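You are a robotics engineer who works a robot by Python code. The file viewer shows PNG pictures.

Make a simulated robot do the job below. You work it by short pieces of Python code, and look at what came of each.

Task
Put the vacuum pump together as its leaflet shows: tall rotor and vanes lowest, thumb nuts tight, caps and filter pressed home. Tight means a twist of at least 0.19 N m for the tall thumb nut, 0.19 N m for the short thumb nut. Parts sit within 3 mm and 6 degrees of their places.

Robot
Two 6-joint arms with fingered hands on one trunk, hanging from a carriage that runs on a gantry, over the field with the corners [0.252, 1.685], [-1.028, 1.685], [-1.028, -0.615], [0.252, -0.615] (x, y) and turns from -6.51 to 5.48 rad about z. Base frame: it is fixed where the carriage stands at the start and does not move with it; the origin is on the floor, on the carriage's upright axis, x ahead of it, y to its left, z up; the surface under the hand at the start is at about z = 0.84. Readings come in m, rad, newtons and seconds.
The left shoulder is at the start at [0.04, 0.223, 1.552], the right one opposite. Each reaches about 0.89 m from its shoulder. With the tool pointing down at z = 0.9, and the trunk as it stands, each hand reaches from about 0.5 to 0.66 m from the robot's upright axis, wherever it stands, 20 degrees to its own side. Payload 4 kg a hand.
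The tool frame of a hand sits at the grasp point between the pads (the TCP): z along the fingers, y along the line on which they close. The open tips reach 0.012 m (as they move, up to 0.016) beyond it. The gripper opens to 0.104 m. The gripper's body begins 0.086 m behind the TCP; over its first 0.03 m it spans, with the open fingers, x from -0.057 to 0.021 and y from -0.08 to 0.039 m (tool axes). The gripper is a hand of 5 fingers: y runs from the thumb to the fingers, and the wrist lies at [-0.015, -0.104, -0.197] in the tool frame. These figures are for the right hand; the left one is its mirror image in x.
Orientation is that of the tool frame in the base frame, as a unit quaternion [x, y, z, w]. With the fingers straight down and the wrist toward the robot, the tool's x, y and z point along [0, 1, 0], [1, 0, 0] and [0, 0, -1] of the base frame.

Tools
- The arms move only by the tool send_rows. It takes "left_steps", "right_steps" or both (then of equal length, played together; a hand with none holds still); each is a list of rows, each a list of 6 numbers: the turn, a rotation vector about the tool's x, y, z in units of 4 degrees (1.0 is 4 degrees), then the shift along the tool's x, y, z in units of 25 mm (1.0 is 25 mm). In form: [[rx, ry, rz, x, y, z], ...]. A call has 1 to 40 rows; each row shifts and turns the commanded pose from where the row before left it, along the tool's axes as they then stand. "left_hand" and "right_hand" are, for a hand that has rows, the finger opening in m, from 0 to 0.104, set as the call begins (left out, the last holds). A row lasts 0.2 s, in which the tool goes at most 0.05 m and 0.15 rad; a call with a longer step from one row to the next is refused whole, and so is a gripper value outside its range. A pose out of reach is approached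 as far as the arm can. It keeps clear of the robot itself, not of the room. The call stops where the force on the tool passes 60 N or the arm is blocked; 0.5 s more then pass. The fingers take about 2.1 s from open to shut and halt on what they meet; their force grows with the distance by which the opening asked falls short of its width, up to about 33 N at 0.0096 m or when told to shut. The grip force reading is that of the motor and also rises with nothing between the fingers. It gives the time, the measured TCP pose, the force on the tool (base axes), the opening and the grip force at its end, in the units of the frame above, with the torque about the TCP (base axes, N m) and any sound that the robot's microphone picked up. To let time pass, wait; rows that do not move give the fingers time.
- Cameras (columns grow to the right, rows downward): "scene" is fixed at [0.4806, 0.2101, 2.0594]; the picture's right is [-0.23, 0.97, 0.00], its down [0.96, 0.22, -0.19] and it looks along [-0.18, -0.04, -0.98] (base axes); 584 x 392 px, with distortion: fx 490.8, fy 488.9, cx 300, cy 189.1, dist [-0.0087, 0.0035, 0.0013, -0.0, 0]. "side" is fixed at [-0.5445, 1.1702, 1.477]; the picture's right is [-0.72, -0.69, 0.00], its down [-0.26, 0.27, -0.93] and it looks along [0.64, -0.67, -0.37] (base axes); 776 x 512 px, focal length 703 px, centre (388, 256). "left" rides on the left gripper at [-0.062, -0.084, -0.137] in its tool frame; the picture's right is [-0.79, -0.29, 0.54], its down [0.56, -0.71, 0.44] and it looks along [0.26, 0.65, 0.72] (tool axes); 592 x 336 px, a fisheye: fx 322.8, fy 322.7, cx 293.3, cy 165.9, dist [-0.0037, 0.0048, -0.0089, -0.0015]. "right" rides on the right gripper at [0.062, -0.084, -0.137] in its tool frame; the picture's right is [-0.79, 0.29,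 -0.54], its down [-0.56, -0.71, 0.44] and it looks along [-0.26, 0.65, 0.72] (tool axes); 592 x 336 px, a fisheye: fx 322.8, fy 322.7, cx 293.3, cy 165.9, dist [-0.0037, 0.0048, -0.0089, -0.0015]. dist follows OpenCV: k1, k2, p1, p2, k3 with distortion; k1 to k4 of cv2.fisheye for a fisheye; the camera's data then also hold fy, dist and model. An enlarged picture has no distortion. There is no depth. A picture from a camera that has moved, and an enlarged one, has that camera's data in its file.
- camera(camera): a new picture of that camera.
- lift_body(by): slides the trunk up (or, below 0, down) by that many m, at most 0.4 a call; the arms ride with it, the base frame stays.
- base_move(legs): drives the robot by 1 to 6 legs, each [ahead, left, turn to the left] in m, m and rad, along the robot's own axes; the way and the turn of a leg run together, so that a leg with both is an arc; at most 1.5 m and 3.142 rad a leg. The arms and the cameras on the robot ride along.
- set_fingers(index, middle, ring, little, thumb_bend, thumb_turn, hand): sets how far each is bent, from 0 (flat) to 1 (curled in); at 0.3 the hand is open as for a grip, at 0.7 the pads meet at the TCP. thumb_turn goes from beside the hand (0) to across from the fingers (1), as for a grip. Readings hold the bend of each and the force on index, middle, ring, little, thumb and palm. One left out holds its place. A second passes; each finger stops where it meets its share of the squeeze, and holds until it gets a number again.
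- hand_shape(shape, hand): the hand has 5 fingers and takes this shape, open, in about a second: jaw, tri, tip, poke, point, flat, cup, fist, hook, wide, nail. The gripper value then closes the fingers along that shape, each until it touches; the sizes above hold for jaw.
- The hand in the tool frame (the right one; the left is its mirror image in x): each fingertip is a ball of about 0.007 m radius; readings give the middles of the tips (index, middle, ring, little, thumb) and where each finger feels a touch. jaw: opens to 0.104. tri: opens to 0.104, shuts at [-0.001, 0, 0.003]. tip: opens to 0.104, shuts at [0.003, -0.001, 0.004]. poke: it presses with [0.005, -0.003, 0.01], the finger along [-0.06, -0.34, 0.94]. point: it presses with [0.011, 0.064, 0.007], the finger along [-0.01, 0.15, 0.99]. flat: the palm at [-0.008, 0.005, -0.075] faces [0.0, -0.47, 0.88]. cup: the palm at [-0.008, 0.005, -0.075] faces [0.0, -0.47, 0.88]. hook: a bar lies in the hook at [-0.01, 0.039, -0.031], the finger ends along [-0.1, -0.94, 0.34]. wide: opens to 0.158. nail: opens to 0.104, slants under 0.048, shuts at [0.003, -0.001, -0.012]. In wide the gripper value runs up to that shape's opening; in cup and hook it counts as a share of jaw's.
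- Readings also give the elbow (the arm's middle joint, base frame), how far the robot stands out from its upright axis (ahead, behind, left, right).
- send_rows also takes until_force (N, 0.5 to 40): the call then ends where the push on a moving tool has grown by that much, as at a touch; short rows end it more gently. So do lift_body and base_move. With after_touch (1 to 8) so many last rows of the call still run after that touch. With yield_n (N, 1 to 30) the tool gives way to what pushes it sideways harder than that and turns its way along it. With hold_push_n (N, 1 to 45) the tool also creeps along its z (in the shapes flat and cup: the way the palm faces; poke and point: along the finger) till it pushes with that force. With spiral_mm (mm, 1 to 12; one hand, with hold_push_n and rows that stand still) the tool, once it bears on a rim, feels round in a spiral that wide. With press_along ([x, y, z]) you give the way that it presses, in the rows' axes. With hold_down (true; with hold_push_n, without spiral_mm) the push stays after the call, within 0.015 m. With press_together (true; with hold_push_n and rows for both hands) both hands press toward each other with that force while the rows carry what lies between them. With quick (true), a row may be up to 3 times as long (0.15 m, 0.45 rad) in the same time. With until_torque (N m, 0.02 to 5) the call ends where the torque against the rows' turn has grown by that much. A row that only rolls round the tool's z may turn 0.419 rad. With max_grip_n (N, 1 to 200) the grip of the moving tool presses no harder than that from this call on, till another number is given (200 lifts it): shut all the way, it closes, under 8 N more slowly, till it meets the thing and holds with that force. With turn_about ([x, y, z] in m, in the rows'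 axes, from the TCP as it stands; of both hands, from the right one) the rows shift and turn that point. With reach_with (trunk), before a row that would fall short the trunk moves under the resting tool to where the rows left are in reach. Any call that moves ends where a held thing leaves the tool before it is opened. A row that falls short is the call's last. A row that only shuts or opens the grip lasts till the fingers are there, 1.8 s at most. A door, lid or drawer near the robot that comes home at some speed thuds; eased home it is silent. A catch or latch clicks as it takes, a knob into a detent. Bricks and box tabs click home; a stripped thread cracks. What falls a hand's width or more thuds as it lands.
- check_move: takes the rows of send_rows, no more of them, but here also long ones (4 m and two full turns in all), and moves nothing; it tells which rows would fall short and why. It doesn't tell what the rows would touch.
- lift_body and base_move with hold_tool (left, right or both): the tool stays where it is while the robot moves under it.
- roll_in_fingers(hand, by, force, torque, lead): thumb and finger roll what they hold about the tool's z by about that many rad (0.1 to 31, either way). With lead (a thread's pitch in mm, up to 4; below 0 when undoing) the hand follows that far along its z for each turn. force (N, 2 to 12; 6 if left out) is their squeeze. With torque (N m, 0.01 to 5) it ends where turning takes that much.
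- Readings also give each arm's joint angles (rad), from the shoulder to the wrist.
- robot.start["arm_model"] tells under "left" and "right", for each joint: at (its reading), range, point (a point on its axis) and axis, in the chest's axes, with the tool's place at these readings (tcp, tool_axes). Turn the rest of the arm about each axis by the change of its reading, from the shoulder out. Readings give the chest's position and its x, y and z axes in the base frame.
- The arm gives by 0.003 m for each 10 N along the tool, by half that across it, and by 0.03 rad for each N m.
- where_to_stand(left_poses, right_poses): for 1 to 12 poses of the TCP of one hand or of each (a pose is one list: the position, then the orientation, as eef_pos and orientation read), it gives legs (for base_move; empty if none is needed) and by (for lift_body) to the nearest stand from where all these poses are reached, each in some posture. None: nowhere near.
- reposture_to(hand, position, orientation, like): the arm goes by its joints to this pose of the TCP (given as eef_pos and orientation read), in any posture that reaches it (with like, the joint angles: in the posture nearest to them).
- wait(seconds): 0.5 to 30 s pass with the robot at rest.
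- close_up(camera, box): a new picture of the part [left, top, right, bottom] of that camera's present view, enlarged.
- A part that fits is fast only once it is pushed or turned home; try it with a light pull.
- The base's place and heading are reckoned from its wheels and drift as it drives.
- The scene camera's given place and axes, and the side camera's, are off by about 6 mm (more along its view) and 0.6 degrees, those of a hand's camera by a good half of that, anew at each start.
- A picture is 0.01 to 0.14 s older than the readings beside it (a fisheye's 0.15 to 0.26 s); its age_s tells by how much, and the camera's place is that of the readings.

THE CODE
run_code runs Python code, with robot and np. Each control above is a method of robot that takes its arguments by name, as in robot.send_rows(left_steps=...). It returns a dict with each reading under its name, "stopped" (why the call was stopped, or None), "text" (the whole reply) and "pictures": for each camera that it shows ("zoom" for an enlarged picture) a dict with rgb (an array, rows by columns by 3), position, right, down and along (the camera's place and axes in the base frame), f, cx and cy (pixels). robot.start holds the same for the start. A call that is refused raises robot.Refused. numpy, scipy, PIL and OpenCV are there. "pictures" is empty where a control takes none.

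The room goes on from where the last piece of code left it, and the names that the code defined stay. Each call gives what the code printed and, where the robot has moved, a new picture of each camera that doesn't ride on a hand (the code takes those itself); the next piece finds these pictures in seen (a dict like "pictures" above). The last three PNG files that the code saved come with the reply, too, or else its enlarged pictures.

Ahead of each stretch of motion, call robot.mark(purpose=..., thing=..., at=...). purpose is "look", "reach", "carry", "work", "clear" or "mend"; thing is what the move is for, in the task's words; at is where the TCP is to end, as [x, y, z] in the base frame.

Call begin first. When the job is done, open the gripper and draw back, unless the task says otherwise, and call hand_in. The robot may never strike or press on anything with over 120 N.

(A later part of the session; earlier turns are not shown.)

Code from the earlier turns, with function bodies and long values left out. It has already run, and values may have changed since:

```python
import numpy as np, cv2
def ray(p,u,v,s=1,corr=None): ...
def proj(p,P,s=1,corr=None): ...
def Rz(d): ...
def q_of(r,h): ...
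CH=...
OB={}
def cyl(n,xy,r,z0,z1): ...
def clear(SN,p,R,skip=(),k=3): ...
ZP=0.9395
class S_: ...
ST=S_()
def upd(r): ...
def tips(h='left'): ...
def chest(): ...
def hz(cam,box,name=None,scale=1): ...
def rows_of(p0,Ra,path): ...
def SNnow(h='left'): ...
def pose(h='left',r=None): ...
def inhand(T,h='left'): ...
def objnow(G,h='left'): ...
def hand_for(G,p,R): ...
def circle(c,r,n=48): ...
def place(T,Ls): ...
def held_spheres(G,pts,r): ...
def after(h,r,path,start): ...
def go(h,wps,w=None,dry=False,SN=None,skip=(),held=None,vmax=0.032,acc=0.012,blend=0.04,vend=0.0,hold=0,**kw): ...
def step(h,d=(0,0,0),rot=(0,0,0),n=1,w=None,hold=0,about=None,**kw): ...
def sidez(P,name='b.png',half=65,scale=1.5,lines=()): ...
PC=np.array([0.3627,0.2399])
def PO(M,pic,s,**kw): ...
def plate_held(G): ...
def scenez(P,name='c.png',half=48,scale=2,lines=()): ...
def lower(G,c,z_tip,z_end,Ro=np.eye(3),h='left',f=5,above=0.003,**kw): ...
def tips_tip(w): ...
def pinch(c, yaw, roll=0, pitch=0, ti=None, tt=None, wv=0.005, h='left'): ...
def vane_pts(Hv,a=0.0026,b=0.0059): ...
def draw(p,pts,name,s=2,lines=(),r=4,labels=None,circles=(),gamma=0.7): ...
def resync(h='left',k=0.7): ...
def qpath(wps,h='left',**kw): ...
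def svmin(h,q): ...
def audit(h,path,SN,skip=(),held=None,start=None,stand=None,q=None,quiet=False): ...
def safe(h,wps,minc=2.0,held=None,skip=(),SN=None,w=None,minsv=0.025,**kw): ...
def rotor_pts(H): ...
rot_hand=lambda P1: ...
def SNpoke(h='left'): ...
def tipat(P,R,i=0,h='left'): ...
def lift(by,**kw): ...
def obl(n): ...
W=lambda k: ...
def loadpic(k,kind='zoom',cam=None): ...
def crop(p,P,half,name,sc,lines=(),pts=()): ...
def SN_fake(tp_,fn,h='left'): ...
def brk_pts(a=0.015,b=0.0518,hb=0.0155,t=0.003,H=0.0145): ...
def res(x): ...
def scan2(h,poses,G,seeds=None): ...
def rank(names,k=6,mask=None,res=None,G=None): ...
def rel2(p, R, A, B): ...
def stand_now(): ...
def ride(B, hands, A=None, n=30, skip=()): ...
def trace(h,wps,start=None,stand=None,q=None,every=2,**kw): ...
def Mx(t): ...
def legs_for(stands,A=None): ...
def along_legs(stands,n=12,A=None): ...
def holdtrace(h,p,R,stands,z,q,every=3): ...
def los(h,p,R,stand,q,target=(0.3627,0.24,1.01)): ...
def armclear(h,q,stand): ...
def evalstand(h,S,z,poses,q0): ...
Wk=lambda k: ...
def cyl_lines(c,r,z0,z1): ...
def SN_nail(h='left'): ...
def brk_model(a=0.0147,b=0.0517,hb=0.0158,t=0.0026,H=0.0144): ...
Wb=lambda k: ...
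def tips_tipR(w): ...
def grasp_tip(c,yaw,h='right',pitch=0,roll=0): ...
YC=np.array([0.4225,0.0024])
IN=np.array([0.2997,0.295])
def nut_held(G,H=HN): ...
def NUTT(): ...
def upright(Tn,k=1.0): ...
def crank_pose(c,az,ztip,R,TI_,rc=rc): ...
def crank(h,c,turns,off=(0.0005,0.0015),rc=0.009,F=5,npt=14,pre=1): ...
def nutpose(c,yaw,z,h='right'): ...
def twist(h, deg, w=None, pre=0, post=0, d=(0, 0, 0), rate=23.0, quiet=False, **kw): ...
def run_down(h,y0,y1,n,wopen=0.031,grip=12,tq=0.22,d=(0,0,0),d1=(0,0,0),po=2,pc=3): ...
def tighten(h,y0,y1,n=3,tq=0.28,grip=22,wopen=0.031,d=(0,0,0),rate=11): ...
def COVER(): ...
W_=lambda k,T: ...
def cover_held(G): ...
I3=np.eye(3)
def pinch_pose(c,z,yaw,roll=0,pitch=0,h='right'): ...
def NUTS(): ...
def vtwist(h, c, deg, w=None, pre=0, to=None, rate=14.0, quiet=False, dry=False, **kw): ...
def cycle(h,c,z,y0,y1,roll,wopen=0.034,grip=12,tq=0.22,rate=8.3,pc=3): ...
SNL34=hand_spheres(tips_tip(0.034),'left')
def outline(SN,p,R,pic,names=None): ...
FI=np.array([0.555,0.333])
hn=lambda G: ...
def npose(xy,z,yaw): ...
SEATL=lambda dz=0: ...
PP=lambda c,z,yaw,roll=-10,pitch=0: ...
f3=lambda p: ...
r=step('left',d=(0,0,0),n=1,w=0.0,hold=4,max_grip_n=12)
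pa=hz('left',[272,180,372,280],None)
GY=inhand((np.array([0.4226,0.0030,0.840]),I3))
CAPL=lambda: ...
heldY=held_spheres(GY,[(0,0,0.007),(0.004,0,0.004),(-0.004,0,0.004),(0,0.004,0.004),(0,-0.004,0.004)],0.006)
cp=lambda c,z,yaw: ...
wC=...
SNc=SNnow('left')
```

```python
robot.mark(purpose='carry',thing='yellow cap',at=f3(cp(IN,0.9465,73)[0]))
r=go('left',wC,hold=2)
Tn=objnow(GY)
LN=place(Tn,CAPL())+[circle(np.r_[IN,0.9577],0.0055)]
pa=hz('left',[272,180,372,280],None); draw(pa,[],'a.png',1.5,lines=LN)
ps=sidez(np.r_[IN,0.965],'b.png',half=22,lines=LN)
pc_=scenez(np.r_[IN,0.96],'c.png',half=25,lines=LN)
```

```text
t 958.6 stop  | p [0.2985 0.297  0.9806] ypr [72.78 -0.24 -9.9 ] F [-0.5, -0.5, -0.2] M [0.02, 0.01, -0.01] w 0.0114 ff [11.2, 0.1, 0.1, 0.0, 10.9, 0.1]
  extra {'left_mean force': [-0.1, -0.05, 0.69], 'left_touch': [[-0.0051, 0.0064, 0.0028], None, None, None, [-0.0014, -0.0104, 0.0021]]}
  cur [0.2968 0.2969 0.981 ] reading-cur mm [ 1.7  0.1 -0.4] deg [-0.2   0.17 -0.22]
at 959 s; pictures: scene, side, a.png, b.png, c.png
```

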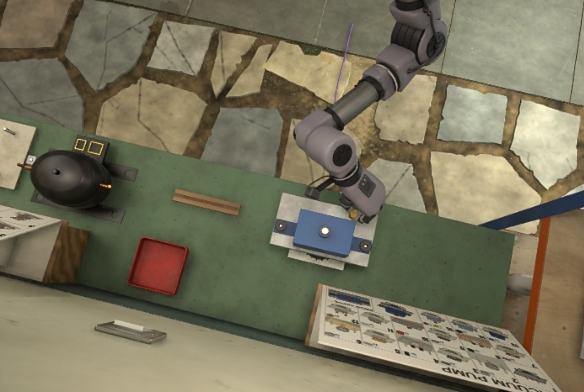

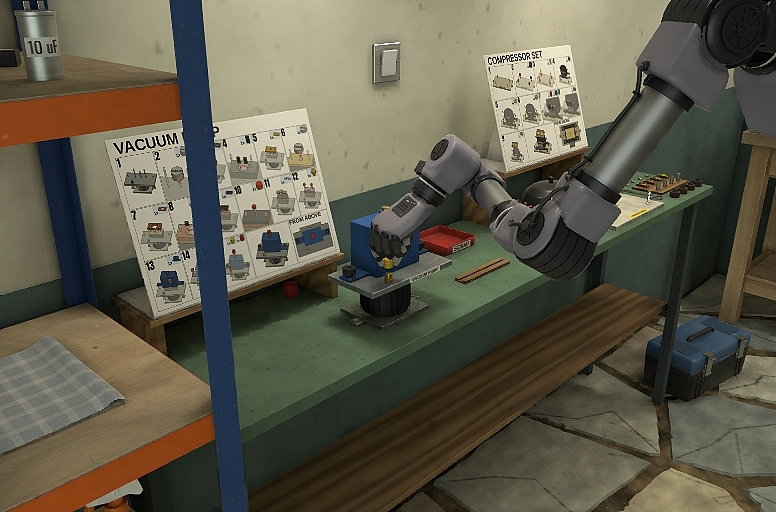

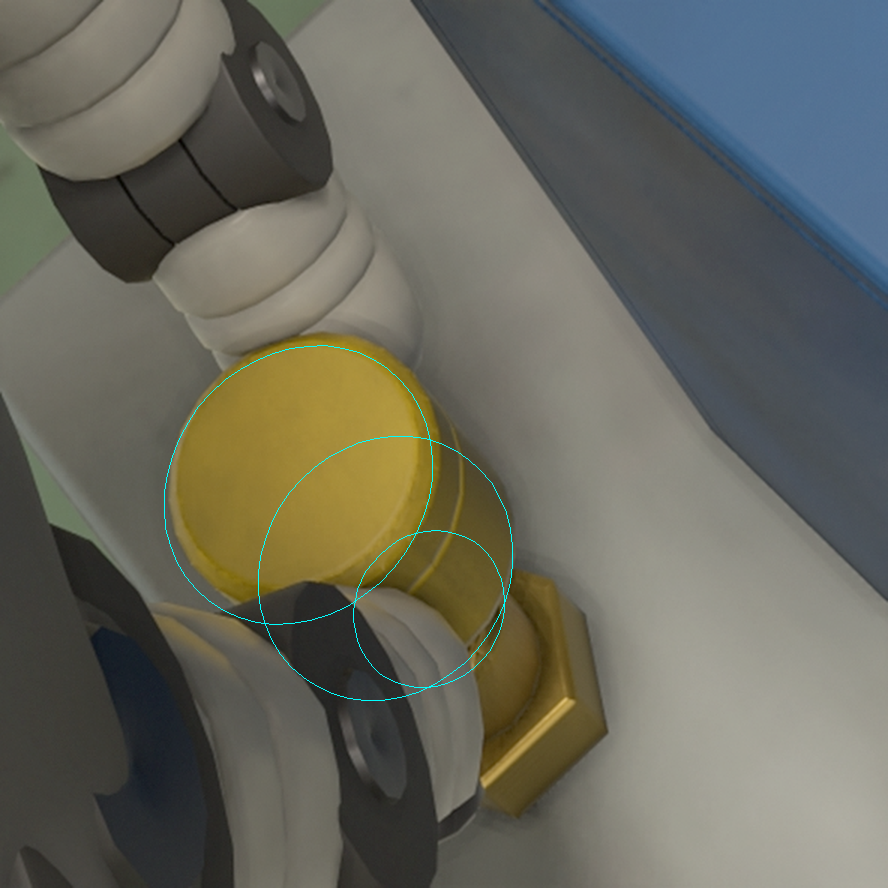

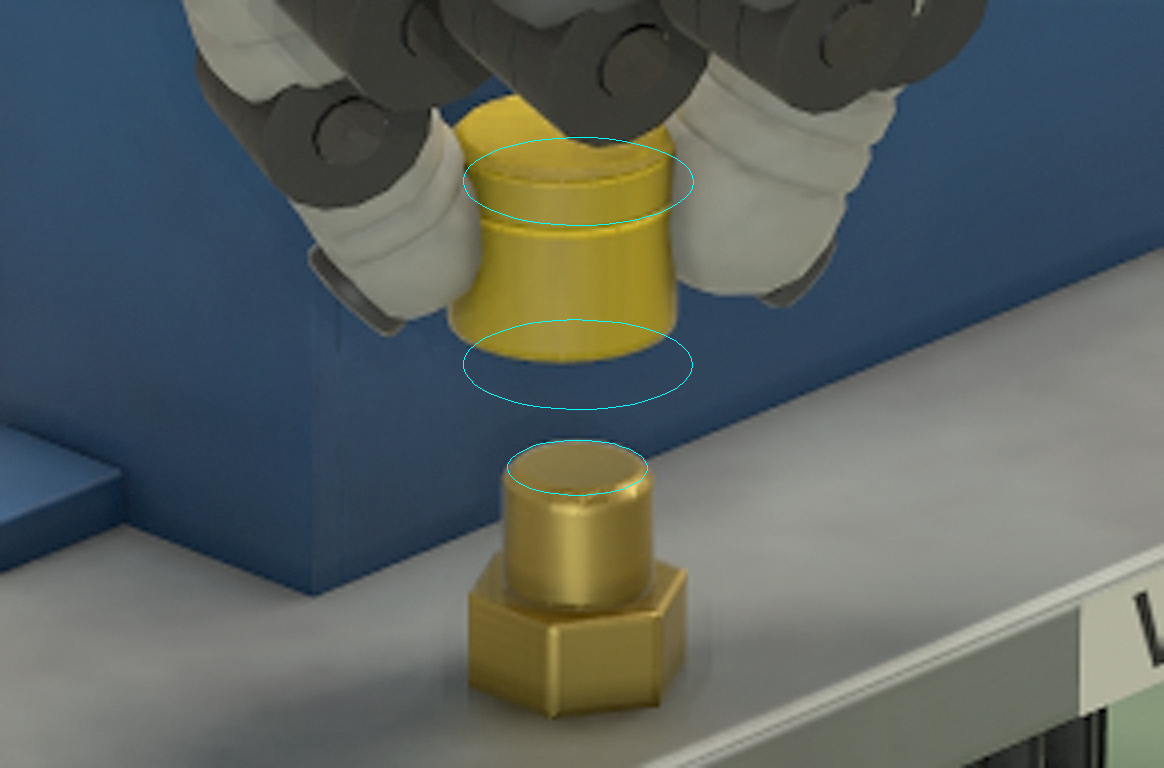

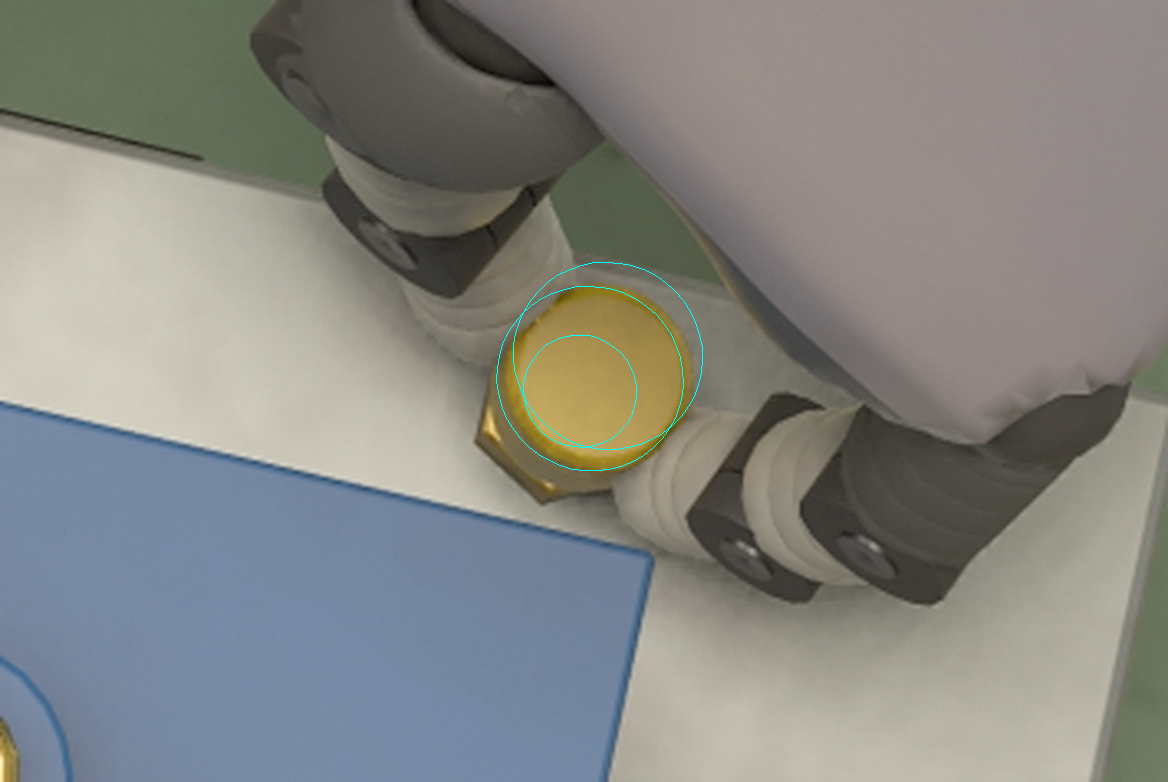

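```python
def tri2(obs):
    A=np.zeros((3,3)); b=np.zeros(3)
    for p,u,v,s in obs:
        o,d=ray(p,u,v,s); d=d/np.linalg.norm(d); M=np.eye(3)-np.outer(d,d); A+=M; b+=M@o
    X=np.linalg.solve(A,b)
    return X,[np.round(np.ravel(proj(p,X,s))-[u,v],1) for p,u,v,s in obs]
print(tri2([(ps,565,138,1.5),(pc_,598,377,2)]))
print(proj(ps,np.r_[IN,0.9577],1.5),proj(pc_,np.r_[IN,0.9577],2))
print(Tn[0])
```

```text
(array([0.3022, 0.2942, 0.9847]), [array([-2.4,  0.2]), array([-1.1, -1.7])])
[577.6793 467.6899] [580.1215 391.1049]
[0.2997 0.295  0.9665]
at 959 s; pictures: none, as the robot has not moved
```

```python
Tn=objnow(GY); dlt=np.array([0.3022,0.2942,0.9692])-Tn[0]
ST.cur['left']=(pose('left')[0]+dlt,pose('left')[1])
r=go('left',[cp(IN,0.9598,73)],vmax=0.004,acc=0.003,hold=1)
Tn=objnow(GY)
LN=place(Tn,CAPL())+[circle(np.r_[IN,0.9577],0.0055)]
ps=sidez(np.r_[IN,0.965],'b.png',half=22,lines=LN)
pc_=scenez(np.r_[IN,0.96],'c.png',half=25,lines=LN)
```

```text
t 959.7 stop  | p [0.2949 0.2971 0.9733] ypr [72.78 -0.24 -9.9 ] F [0.0, 0.5, -0.3] M [0.04, -0.02, 0.02] w 0.0114 ff [11.1, 0.0, 0.1, 0.1, 10.9, 0.0]
  extra {'left_touch': [[-0.0058, 0.0074, 0.0025], None, None, None, [-0.0008, -0.0104, 0.0023]]}
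  cur [0.2968 0.2969 0.9743] reading-cur mm [-1.9  0.2 -1. ] deg [-0.2   0.17 -0.22]
at 960 s; pictures: scene, side, b.png, c.png
```

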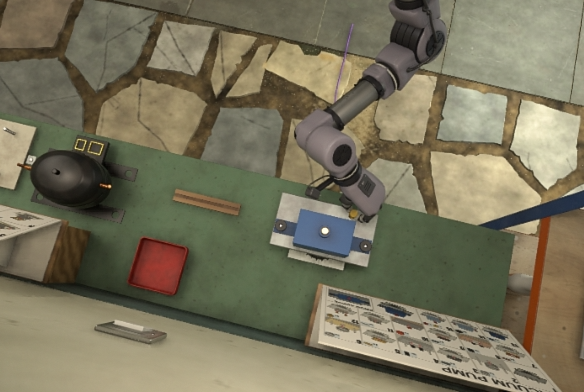

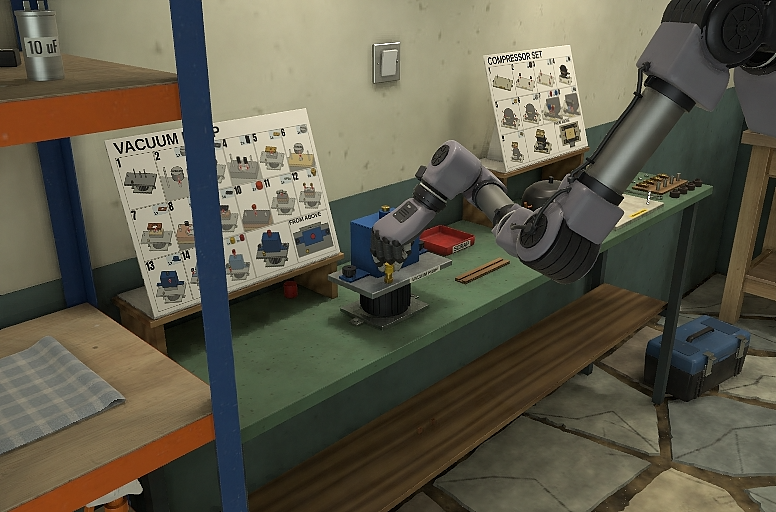

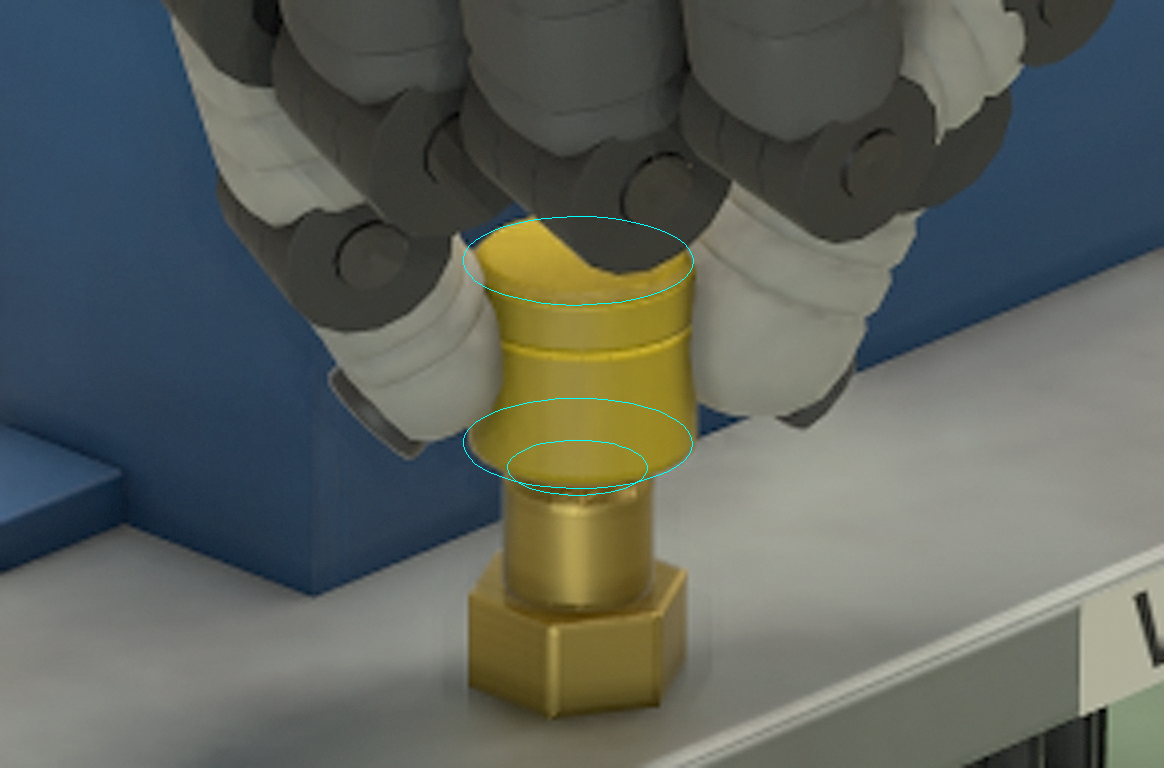

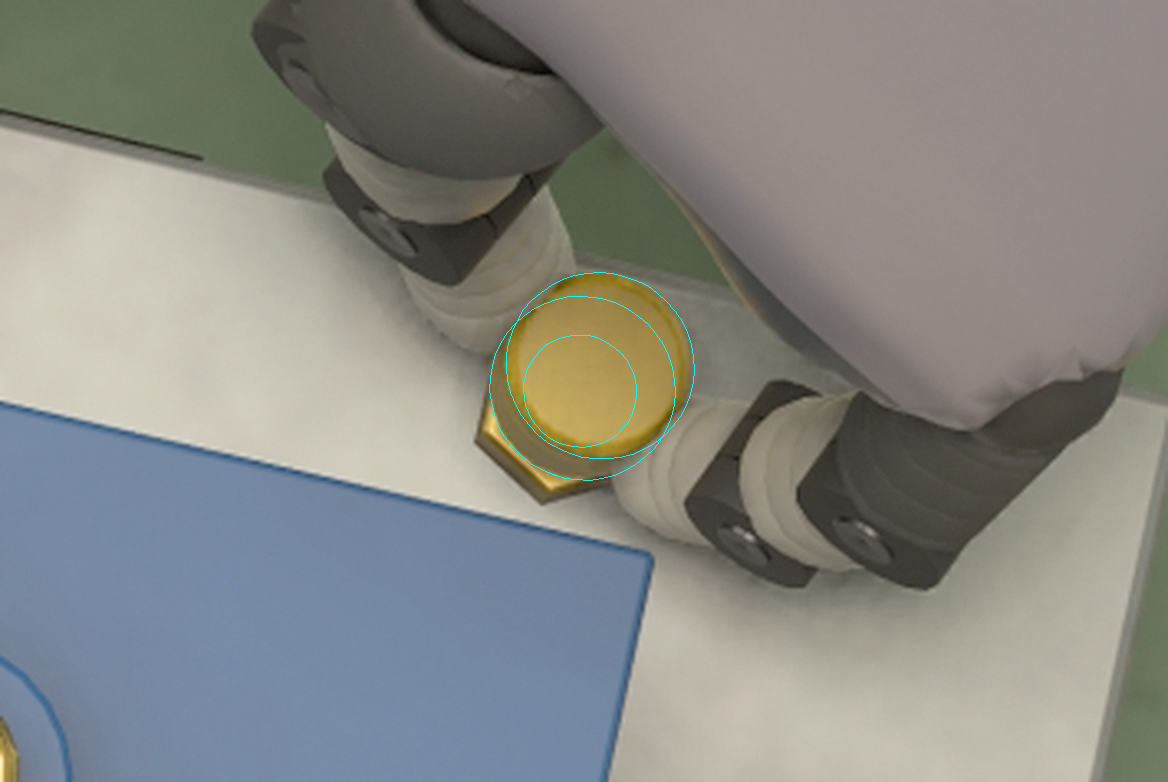

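```python
robot.mark(purpose='work',thing='yellow cap',at=f3(cp(IN,0.948,73)[0]))
st=pose('left'); path=[(st[0]-[0,0,0.0013*i],st[1]) for i in range(1,14)]
r=upd(robot.send_rows(left_steps=rows_of(*st,path),until_force=11)); after('left',r,path,st)
print(r.get('heard'), objnow(GY)[0])
LN=[circle(np.r_[IN,0.948],0.009),circle(np.r_[IN,0.9635],0.009)]
ps=sidez(np.r_[IN,0.96],'b.png',half=22,lines=LN)
pc_=scenez(np.r_[IN,0.96],'c.png',half=25,lines=LN)
```

```text
t 962.7 stop  | p [0.2965 0.297  0.9592] ypr [ 72.67  -0.1  -10.  ] F [-1.1, -0.1, 9.7] M [0.0, -0.02, 0.0] w 0.0115 ff [11.7, 0.1, 0.0, 0.0, 12.6, 0.0]
  extra {'left_touch': [[-0.0045, 0.0063, 0.0043], None, None, None, [-0.0011, -0.0099, 0.0022]], 'heard': 'snap'}
  cur [0.2968 0.2969 0.9574] reading-cur mm [-0.3  0.1  1.8] deg [-0.1   0.03 -0.33]
snap [0.2997 0.295  0.9429]
at 963 s; pictures: scene, side, b.png, c.png
```

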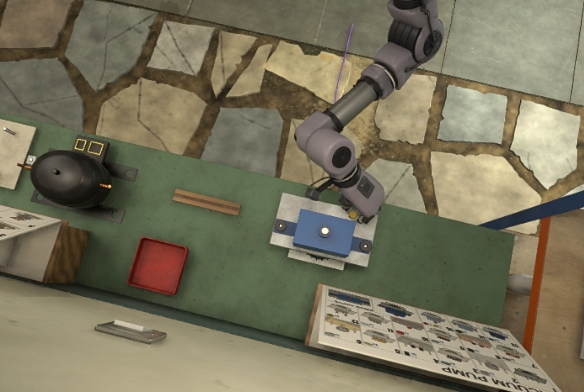

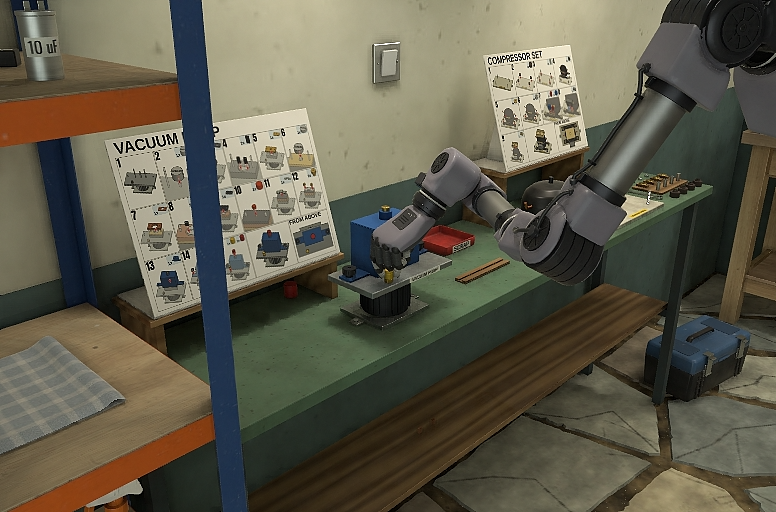

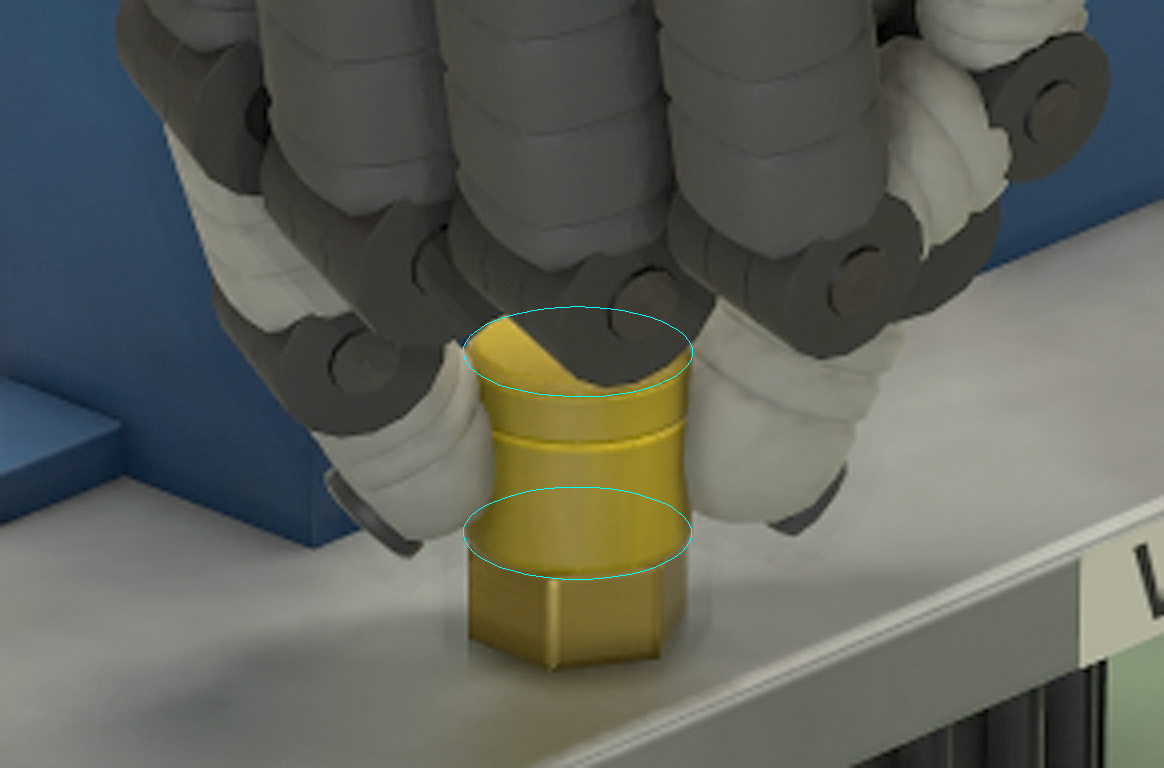

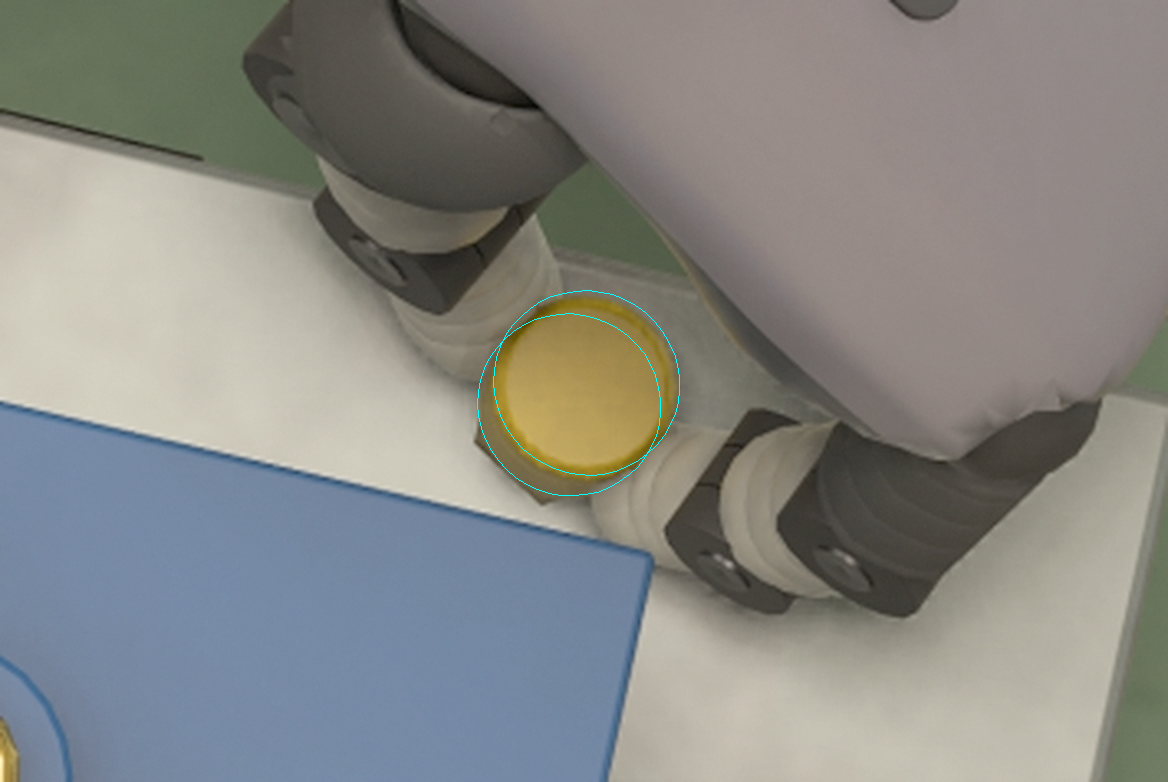

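```python
r=step('left',d=(0,0,0.0056),n=4,hold=2)
print(r.get('heard'))
ps=sidez(np.r_[IN,0.96],'b.png',half=22,lines=LN)
```

```text
t 963.9 stop  | p [0.2957 0.2966 0.9616] ypr [72.67 -0.14 -9.77] F [0.8, 0.6, -1.4] M [-0.01, 0.02, -0.02] w 0.011 ff [12.0, 0.0, 0.0, 0.1, 11.2, 0.1]
  extra {'left_mean force': [0.81, 0.9, -1.06], 'left_touch': [[-0.0051, 0.0052, 0.0031], None, None, None, [-0.0005, -0.0101, 0.0028]]}
  cur [0.2968 0.2969 0.963 ] reading-cur mm [-1.1 -0.3 -1.4] deg [-0.06  0.26 -0.33]
None
at 964 s; pictures: scene, side, b.png
```

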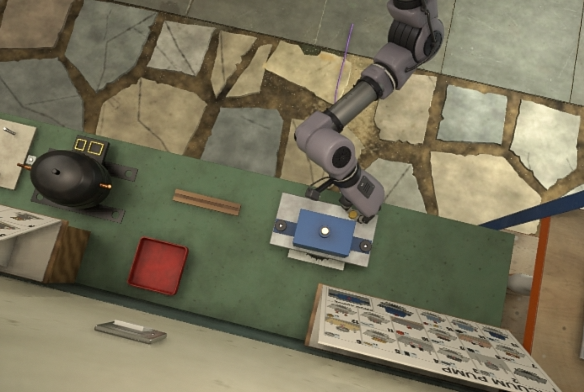

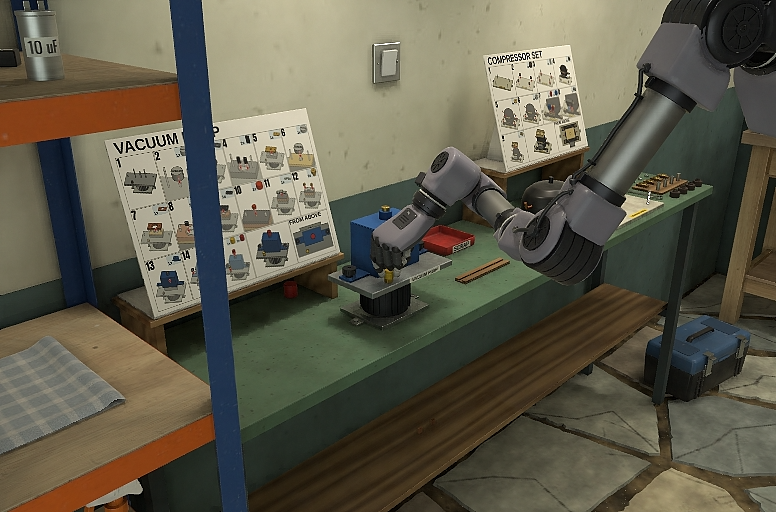

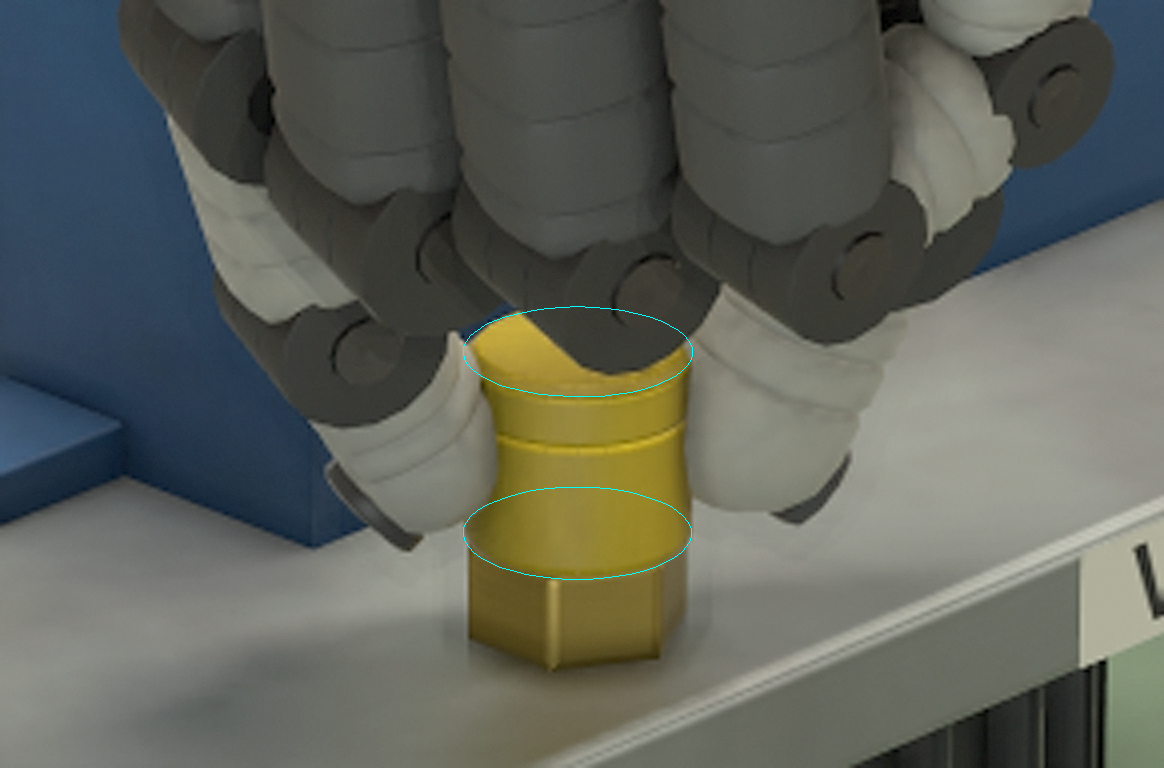

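```python
for k,v in OB.items():
    print(k,v[0],[np.round(x,4).tolist() if hasattr(x,'shape') and np.size(x)<=3 else (x if not hasattr(x,'shape') else 'R') for x in v[1:]])
print(type(CH), CH if not isinstance(CH,dict) else {k:np.round(v,4).tolist() if not isinstance(v,dict) else v for k,v in CH.items()})
S,N=SNL34
for s,n in zip(S,N): print(n,np.round(s,4))
```

```text
table b [[0.4192, -0.244, 0.8202], [0.1857, 0.956, 0.0202], 'R']
wall b [[0.6525, 0.0, 1.0], [0.0475, 2.0, 1.0], 'R']
plate b [[0.345, 0.2402, 0.9335], [0.0611, 0.114, 0.006], 'R']
motor c [[0.3658, 0.24, 0.8853], 0.053, 0.04475000000000001]
foot b [[0.366, 0.24, 0.8438], [0.061, 0.06, 0.0032], 'R']
sstudL c [[0.3625, 0.338, 0.9482], 0.003, 0.00874999999999998]
sstudR c [[0.3628, 0.1421, 0.9482], 0.003, 0.00874999999999998]
inlet c [[0.2997, 0.295, 0.9488], 0.0095, 0.00924999999999998]
shelf b [[0.5357, 0.475, 0.9344], [0.0692, 0.219, 0.0059], 'R']
legR b [[0.5407, 0.2755, 0.8853], [0.0642, 0.0075, 0.0448], 'R']
legL b [[0.5407, 0.6745, 0.8853], [0.0642, 0.0075, 0.0448], 'R']
leaflet b [[0.5164, 0.475, 1.0871], [0.003, 0.21, 0.1499], 'R']
rack b [[0.365, 1.115, 1.0], [0.255, 0.385, 1.0], 'R']
tray b [[0.5293, -0.1276, 0.8532], [0.0707, 0.0608, 0.0127], 'R']
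shelf2 b [[0.5325, -0.625, 1.0452], [0.0675, 0.275, 0.2047], 'R']
ycap c [[0.4225, 0.0024, 0.848], 0.0093, 0.0075]
vrack b [[0.3378, -0.06, 0.8438], [0.0146, 0.085, 0.0032], 'R']
filter c [[0.555, 0.333, 0.8542], 0.014, 0.013749999999999984]
pipe c [[0.3675, -0.2627, 0.9288], 0.008, 0.0288]
pin c [[0.3675, -0.375, 0.9753], 0.008, 0.0253]
compr0 c [[0.3675, -0.4, 0.9017], 0.068, 0.0612]
comprT0 c [[0.3675, -0.4, 0.9117], 0.052, 0.0712]
compr1 c [[0.3675, -0.35, 0.9017], 0.068, 0.0612]
comprT1 c [[0.3675, -0.35, 0.9117], 0.052, 0.0712]
cover b [[0.362, 0.2398, 0.9885], [0.0375, 0.0598, 0.049], 'R']
cnip c [[0.3627, 0.2399, 1.0488], 0.013, 0.012249999999999983]
flange b [[0.3627, 0.2399, 0.9418], [0.0165, 0.112, 0.0022], 'R']
nutSR c [[0.3628, 0.1421, 0.953], 0.0135, 0.009000000000000008]
nutSL c [[0.3625, 0.338, 0.953], 0.0135, 0.009000000000000008]
<class 'list'> [array([[-0.012 ,  0.029 , -0.079 ],
       [-0.011 ,  0.044 , -0.036 ],
       [-0.011 ,  0.0524, -0.011 ],
       [-0.0112,  0.0582,  0.0031]]), array([[ 0.008 ,  0.034 , -0.084 ],
       [ 0.01  ,  0.0555, -0.039 ],
       [ 0.01  ,  0.0627, -0.0102],
       [ 0.0098,  0.059 ,  0.0044]]), array([[ 0.028 ,  0.032 , -0.084 ],
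       [ 0.031 ,  0.052 , -0.041 ],
       [ 0.031 ,  0.06  , -0.014 ],
       [ 0.0315,  0.0594,  0.0004]]), array([[ 0.047 ,  0.0244, -0.079 ],
       [ 0.05  ,  0.0388, -0.0475],
       [ 0.053 ,  0.0475, -0.03  ],
       [ 0.0549,  0.0546, -0.0186]]), array([[-0.005 , -0.03  , -0.095 ],
       [-0.003 , -0.0428, -0.051 ],
       [-0.001 , -0.0525, -0.018 ],
       [ 0.0004, -0.0597,  0.0016]])]
i0 [-0.012   0.029  -0.079   0.0115]
i0 [-0.0114  0.0315 -0.0679  0.0113]
i0 [-0.0109  0.0339 -0.0568  0.011 ]
i0 [-0.0103  0.0364 -0.0457  0.0107]
i1 [-0.0098  0.0389 -0.0345  0.0105]
i1 [-0.0094  0.0372 -0.0282  0.0101]
i1 [-0.0091  0.0355 -0.0218  0.0098]
i1 [-0.0088  0.0339 -0.0154  0.0094]
i2 [-0.0085  0.0322 -0.009   0.009 ]
i2 [-0.0083  0.0301 -0.0059  0.0085]
i2 [-0.0081  0.028  -0.0027  0.0081]
i2 [-0.0079  0.0259  0.0005  0.0076]
iT [-0.0077  0.0237  0.0037  0.0072]
m0 [ 0.008   0.034  -0.084   0.0115]
m0 [ 0.0083  0.0338 -0.0715  0.0113]
m0 [ 0.0086  0.0335 -0.059   0.011 ]
m0 [ 0.0089  0.0333 -0.0466  0.0107]
m1 [ 0.0092  0.033  -0.0341  0.0105]
m1 [ 0.0094  0.0256 -0.0341  0.0101]
m1 [ 0.0096  0.0182 -0.0341  0.0098]
m1 [ 0.0098  0.0108 -0.0341  0.0094]
m2 [ 0.0099  0.0033 -0.0341  0.009 ]
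m2 [ 0.01    0.0016 -0.0374  0.0085]
m2 [ 0.0101 -0.0002 -0.0407  0.0081]
m2 [ 0.0102 -0.002  -0.044   0.0076]
mT [ 0.0103 -0.0037 -0.0474  0.0072]
r0 [ 0.028   0.032  -0.084   0.0115]
r0 [ 0.0278  0.0305 -0.0722  0.0113]
r0 [ 0.0276  0.029  -0.0604  0.011 ]
r0 [ 0.0273  0.0275 -0.0487  0.0107]
r1 [ 0.0271  0.0259 -0.0369  0.0105]
r1 [ 0.027   0.019  -0.038   0.0101]
r1 [ 0.0268  0.012  -0.0391  0.0098]
r1 [ 0.0267  0.0051 -0.0402  0.0094]
r2 [ 0.0266 -0.0019 -0.0413  0.009 ]
r2 [ 0.0265 -0.0029 -0.0447  0.0085]
r2 [ 0.0264 -0.004  -0.0482  0.0081]
r2 [ 0.0264 -0.005  -0.0516  0.0076]
rT [ 0.0263 -0.006  -0.0551  0.0072]
l0 [ 0.047   0.0244 -0.079   0.0115]
l0 [ 0.0464  0.0219 -0.0707  0.0113]
l0 [ 0.0457  0.0194 -0.0623  0.011 ]
l0 [ 0.0451  0.017  -0.054   0.0107]
l1 [ 0.0444  0.0145 -0.0457  0.0105]
l1 [ 0.0441  0.0096 -0.0465  0.0101]
l1 [ 0.0437  0.0048 -0.0473  0.0098]
l1 [ 0.0434 -0.0001 -0.0482  0.0094]
l2 [ 0.043 -0.005 -0.049  0.009]
l2 [ 0.0427 -0.0063 -0.0521  0.0085]
l2 [ 0.0425 -0.0076 -0.0553  0.0081]
l2 [ 0.0422 -0.0088 -0.0584  0.0076]
lT [ 0.042  -0.0101 -0.0615  0.0072]
t0 [-0.005 -0.03  -0.095  0.018]
t0 [-0.0045 -0.0293 -0.084   0.017 ]
t0 [-0.0041 -0.0285 -0.0729  0.016 ]
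t0 [-0.0036 -0.0278 -0.0619  0.015 ]
t1 [-0.0031 -0.027  -0.0508  0.014 ]
t1 [-0.0026 -0.0265 -0.0425  0.0132]
t1 [-0.0022 -0.026  -0.0342  0.0125]
t1 [-0.0017 -0.0254 -0.0259  0.0118]
t2 [-0.0012 -0.0249 -0.0176  0.011 ]
t2 [-0.0009 -0.0249 -0.0126  0.0102]
t2 [-0.0005 -0.0249 -0.0075  0.0095]
t2 [-0.0002 -0.0249 -0.0025  0.0088]
tT [ 0.0001 -0.0249  0.0025  0.008 ]
palm [-0.01    0.018  -0.084   0.0125]
palm [ 0.0012  0.0227 -0.0864  0.0125]
palm [ 0.0124  0.0256 -0.0878  0.0125]
palm [ 0.0236  0.0256 -0.0878  0.0125]
palm [ 0.0348  0.0227 -0.0864  0.0125]
palm [ 0.046   0.018  -0.084   0.0125]
palm [-0.008   0.0044 -0.0908  0.0135]
palm [ 0.0023  0.0082 -0.0927  0.0135]
palm [ 0.0126  0.0105 -0.0938  0.0135]
palm [ 0.023   0.0105 -0.0938  0.0135]
palm [ 0.0333  0.0082 -0.0927  0.0135]
palm [ 0.0436  0.0044 -0.0908  0.0135]
palm [-0.006  -0.0092 -0.0976  0.0145]
palm [ 0.0034 -0.0064 -0.099   0.0145]
palm [ 0.0129 -0.0046 -0.0999  0.0145]
palm [ 0.0223 -0.0046 -0.0999  0.0145]
palm [ 0.0318 -0.0064 -0.099   0.0145]
palm [ 0.0412 -0.0092 -0.0976  0.0145]
palm [-0.004  -0.0228 -0.1044  0.0155]
palm [ 0.0046 -0.0209 -0.1053  0.0155]
palm [ 0.0131 -0.0198 -0.1059  0.0155]
palm [ 0.0217 -0.0198 -0.1059  0.0155]
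palm [ 0.0302 -0.0209 -0.1053  0.0155]
palm [ 0.0388 -0.0228 -0.1044  0.0155]
palm [-0.002  -0.0364 -0.1112  0.0165]
palm [ 0.0057 -0.0355 -0.1117  0.0165]
palm [ 0.0134 -0.0349 -0.112   0.0165]
palm [ 0.021  -0.0349 -0.112   0.0165]
palm [ 0.0287 -0.0355 -0.1117  0.0165]
palm [ 0.0364 -0.0364 -0.1112  0.0165]
palm [ 0.     -0.05   -0.118   0.0175]
palm [ 0.0068 -0.05   -0.118   0.0175]
palm [ 0.0136 -0.05   -0.118   0.0175]
palm [ 0.0204 -0.05   -0.118   0.0175]
palm [ 0.0272 -0.05   -0.118   0.0175]
palm [ 0.034  -0.05   -0.118   0.0175]
ring [ 0.041 -0.061 -0.137  0.012]
ring [ 0.0375 -0.0506 -0.1448  0.012 ]
ring [ 0.028  -0.043  -0.1505  0.012 ]
ring [ 0.015  -0.0402 -0.1526  0.012 ]
ring [ 0.002  -0.043  -0.1505  0.012 ]
ring [-0.0075 -0.0506 -0.1448  0.012 ]
ring [-0.011 -0.061 -0.137  0.012]
ring [-0.0075 -0.0714 -0.1292  0.012 ]
ring [ 0.002  -0.079  -0.1235  0.012 ]
ring [ 0.015  -0.0818 -0.1214  0.012 ]
ring [ 0.028  -0.079  -0.1235  0.012 ]
ring [ 0.0375 -0.0714 -0.1292  0.012 ]
wr0 [ 0.015 -0.085 -0.168  0.04 ]
wr [ 0.015 -0.104 -0.197  0.058]
cam [-0.066 -0.094 -0.148  0.021]
camarm [-0.04  -0.08  -0.143  0.01 ]
at 964 s; pictures: none, as the robot has not moved
```

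```python
OB.pop('ycap',None); cyl('ycap',IN,0.0095,ZP,0.9640)
ps=sidez(np.r_[FI,0.86],'b.png',half=45,lines=[circle(np.r_[FI,0.8675],0.014),circle(np.r_[FI,0.8405],0.014)])
pn=scenez(np.r_[PC,1.05],'c.png',half=25,lines=[circle(np.r_[PC,1.062],0.008),circle(np.r_[PC,1.053],0.013)])
print(ST.last['trunk travel left (down, up)'],stand_now(),chest(),np.round(q_of(ST.last,'left'),2))
print(robot.start['arm_model']['left'])
```

```text
[-0.592, 0.208] (np.float64(-0.332), np.float64(0.0212), np.float64(-30.855673662843287)) (array([-0.332 ,  0.0212,  1.4196]), np.float64(-0.5385330983375141)) [-0.02  0.53  1.66 -0.13 -1.66  1.86]
{'at': [-0.41103, 0.95539, 0.0, 2.33874, 0.46059, -1.12713, 0.67893], 'range': [[-1.15192, 2.96706], [-0.40143, 2.56563], [0.0, 0.0], [0.03491, 2.51327], [-2.86234, 2.86234], [-2.00713, 2.00713], [-3.00197, 3.00197]], 'point': [[0.04, 0.1524, 0.0], [0.04, 0.223, 0.0], [0.0162, 0.3073, -0.0546], [-0.0116, 0.504, -0.1942], [0.0836, 0.4657, -0.2062], [0.2872, 0.3953, -0.1657], [0.3203, 0.3953, -0.2097]], 'axis': [[0.0, -1.0, 0.0], [0.9167, 0.0, -0.3996], [0.0, 0.0, 0.0], [-0.3263, -0.5773, -0.7485], [-0.8197, 0.5672, -0.0801], [-0.5016, -0.7782, -0.3779], [-0.6018, 0.0, 0.7987]], 'slides': [False, False, False, False, False, False, False], 'tcp': [0.3916, 0.3803, -0.363], 'tool_axes': [[0.0001, 1.0, 0.0], [1.0, -0.0001, -0.0001], [-0.0001, 0.0, -1.0]]}
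at 964 s; pictures: b.png, c.png
```

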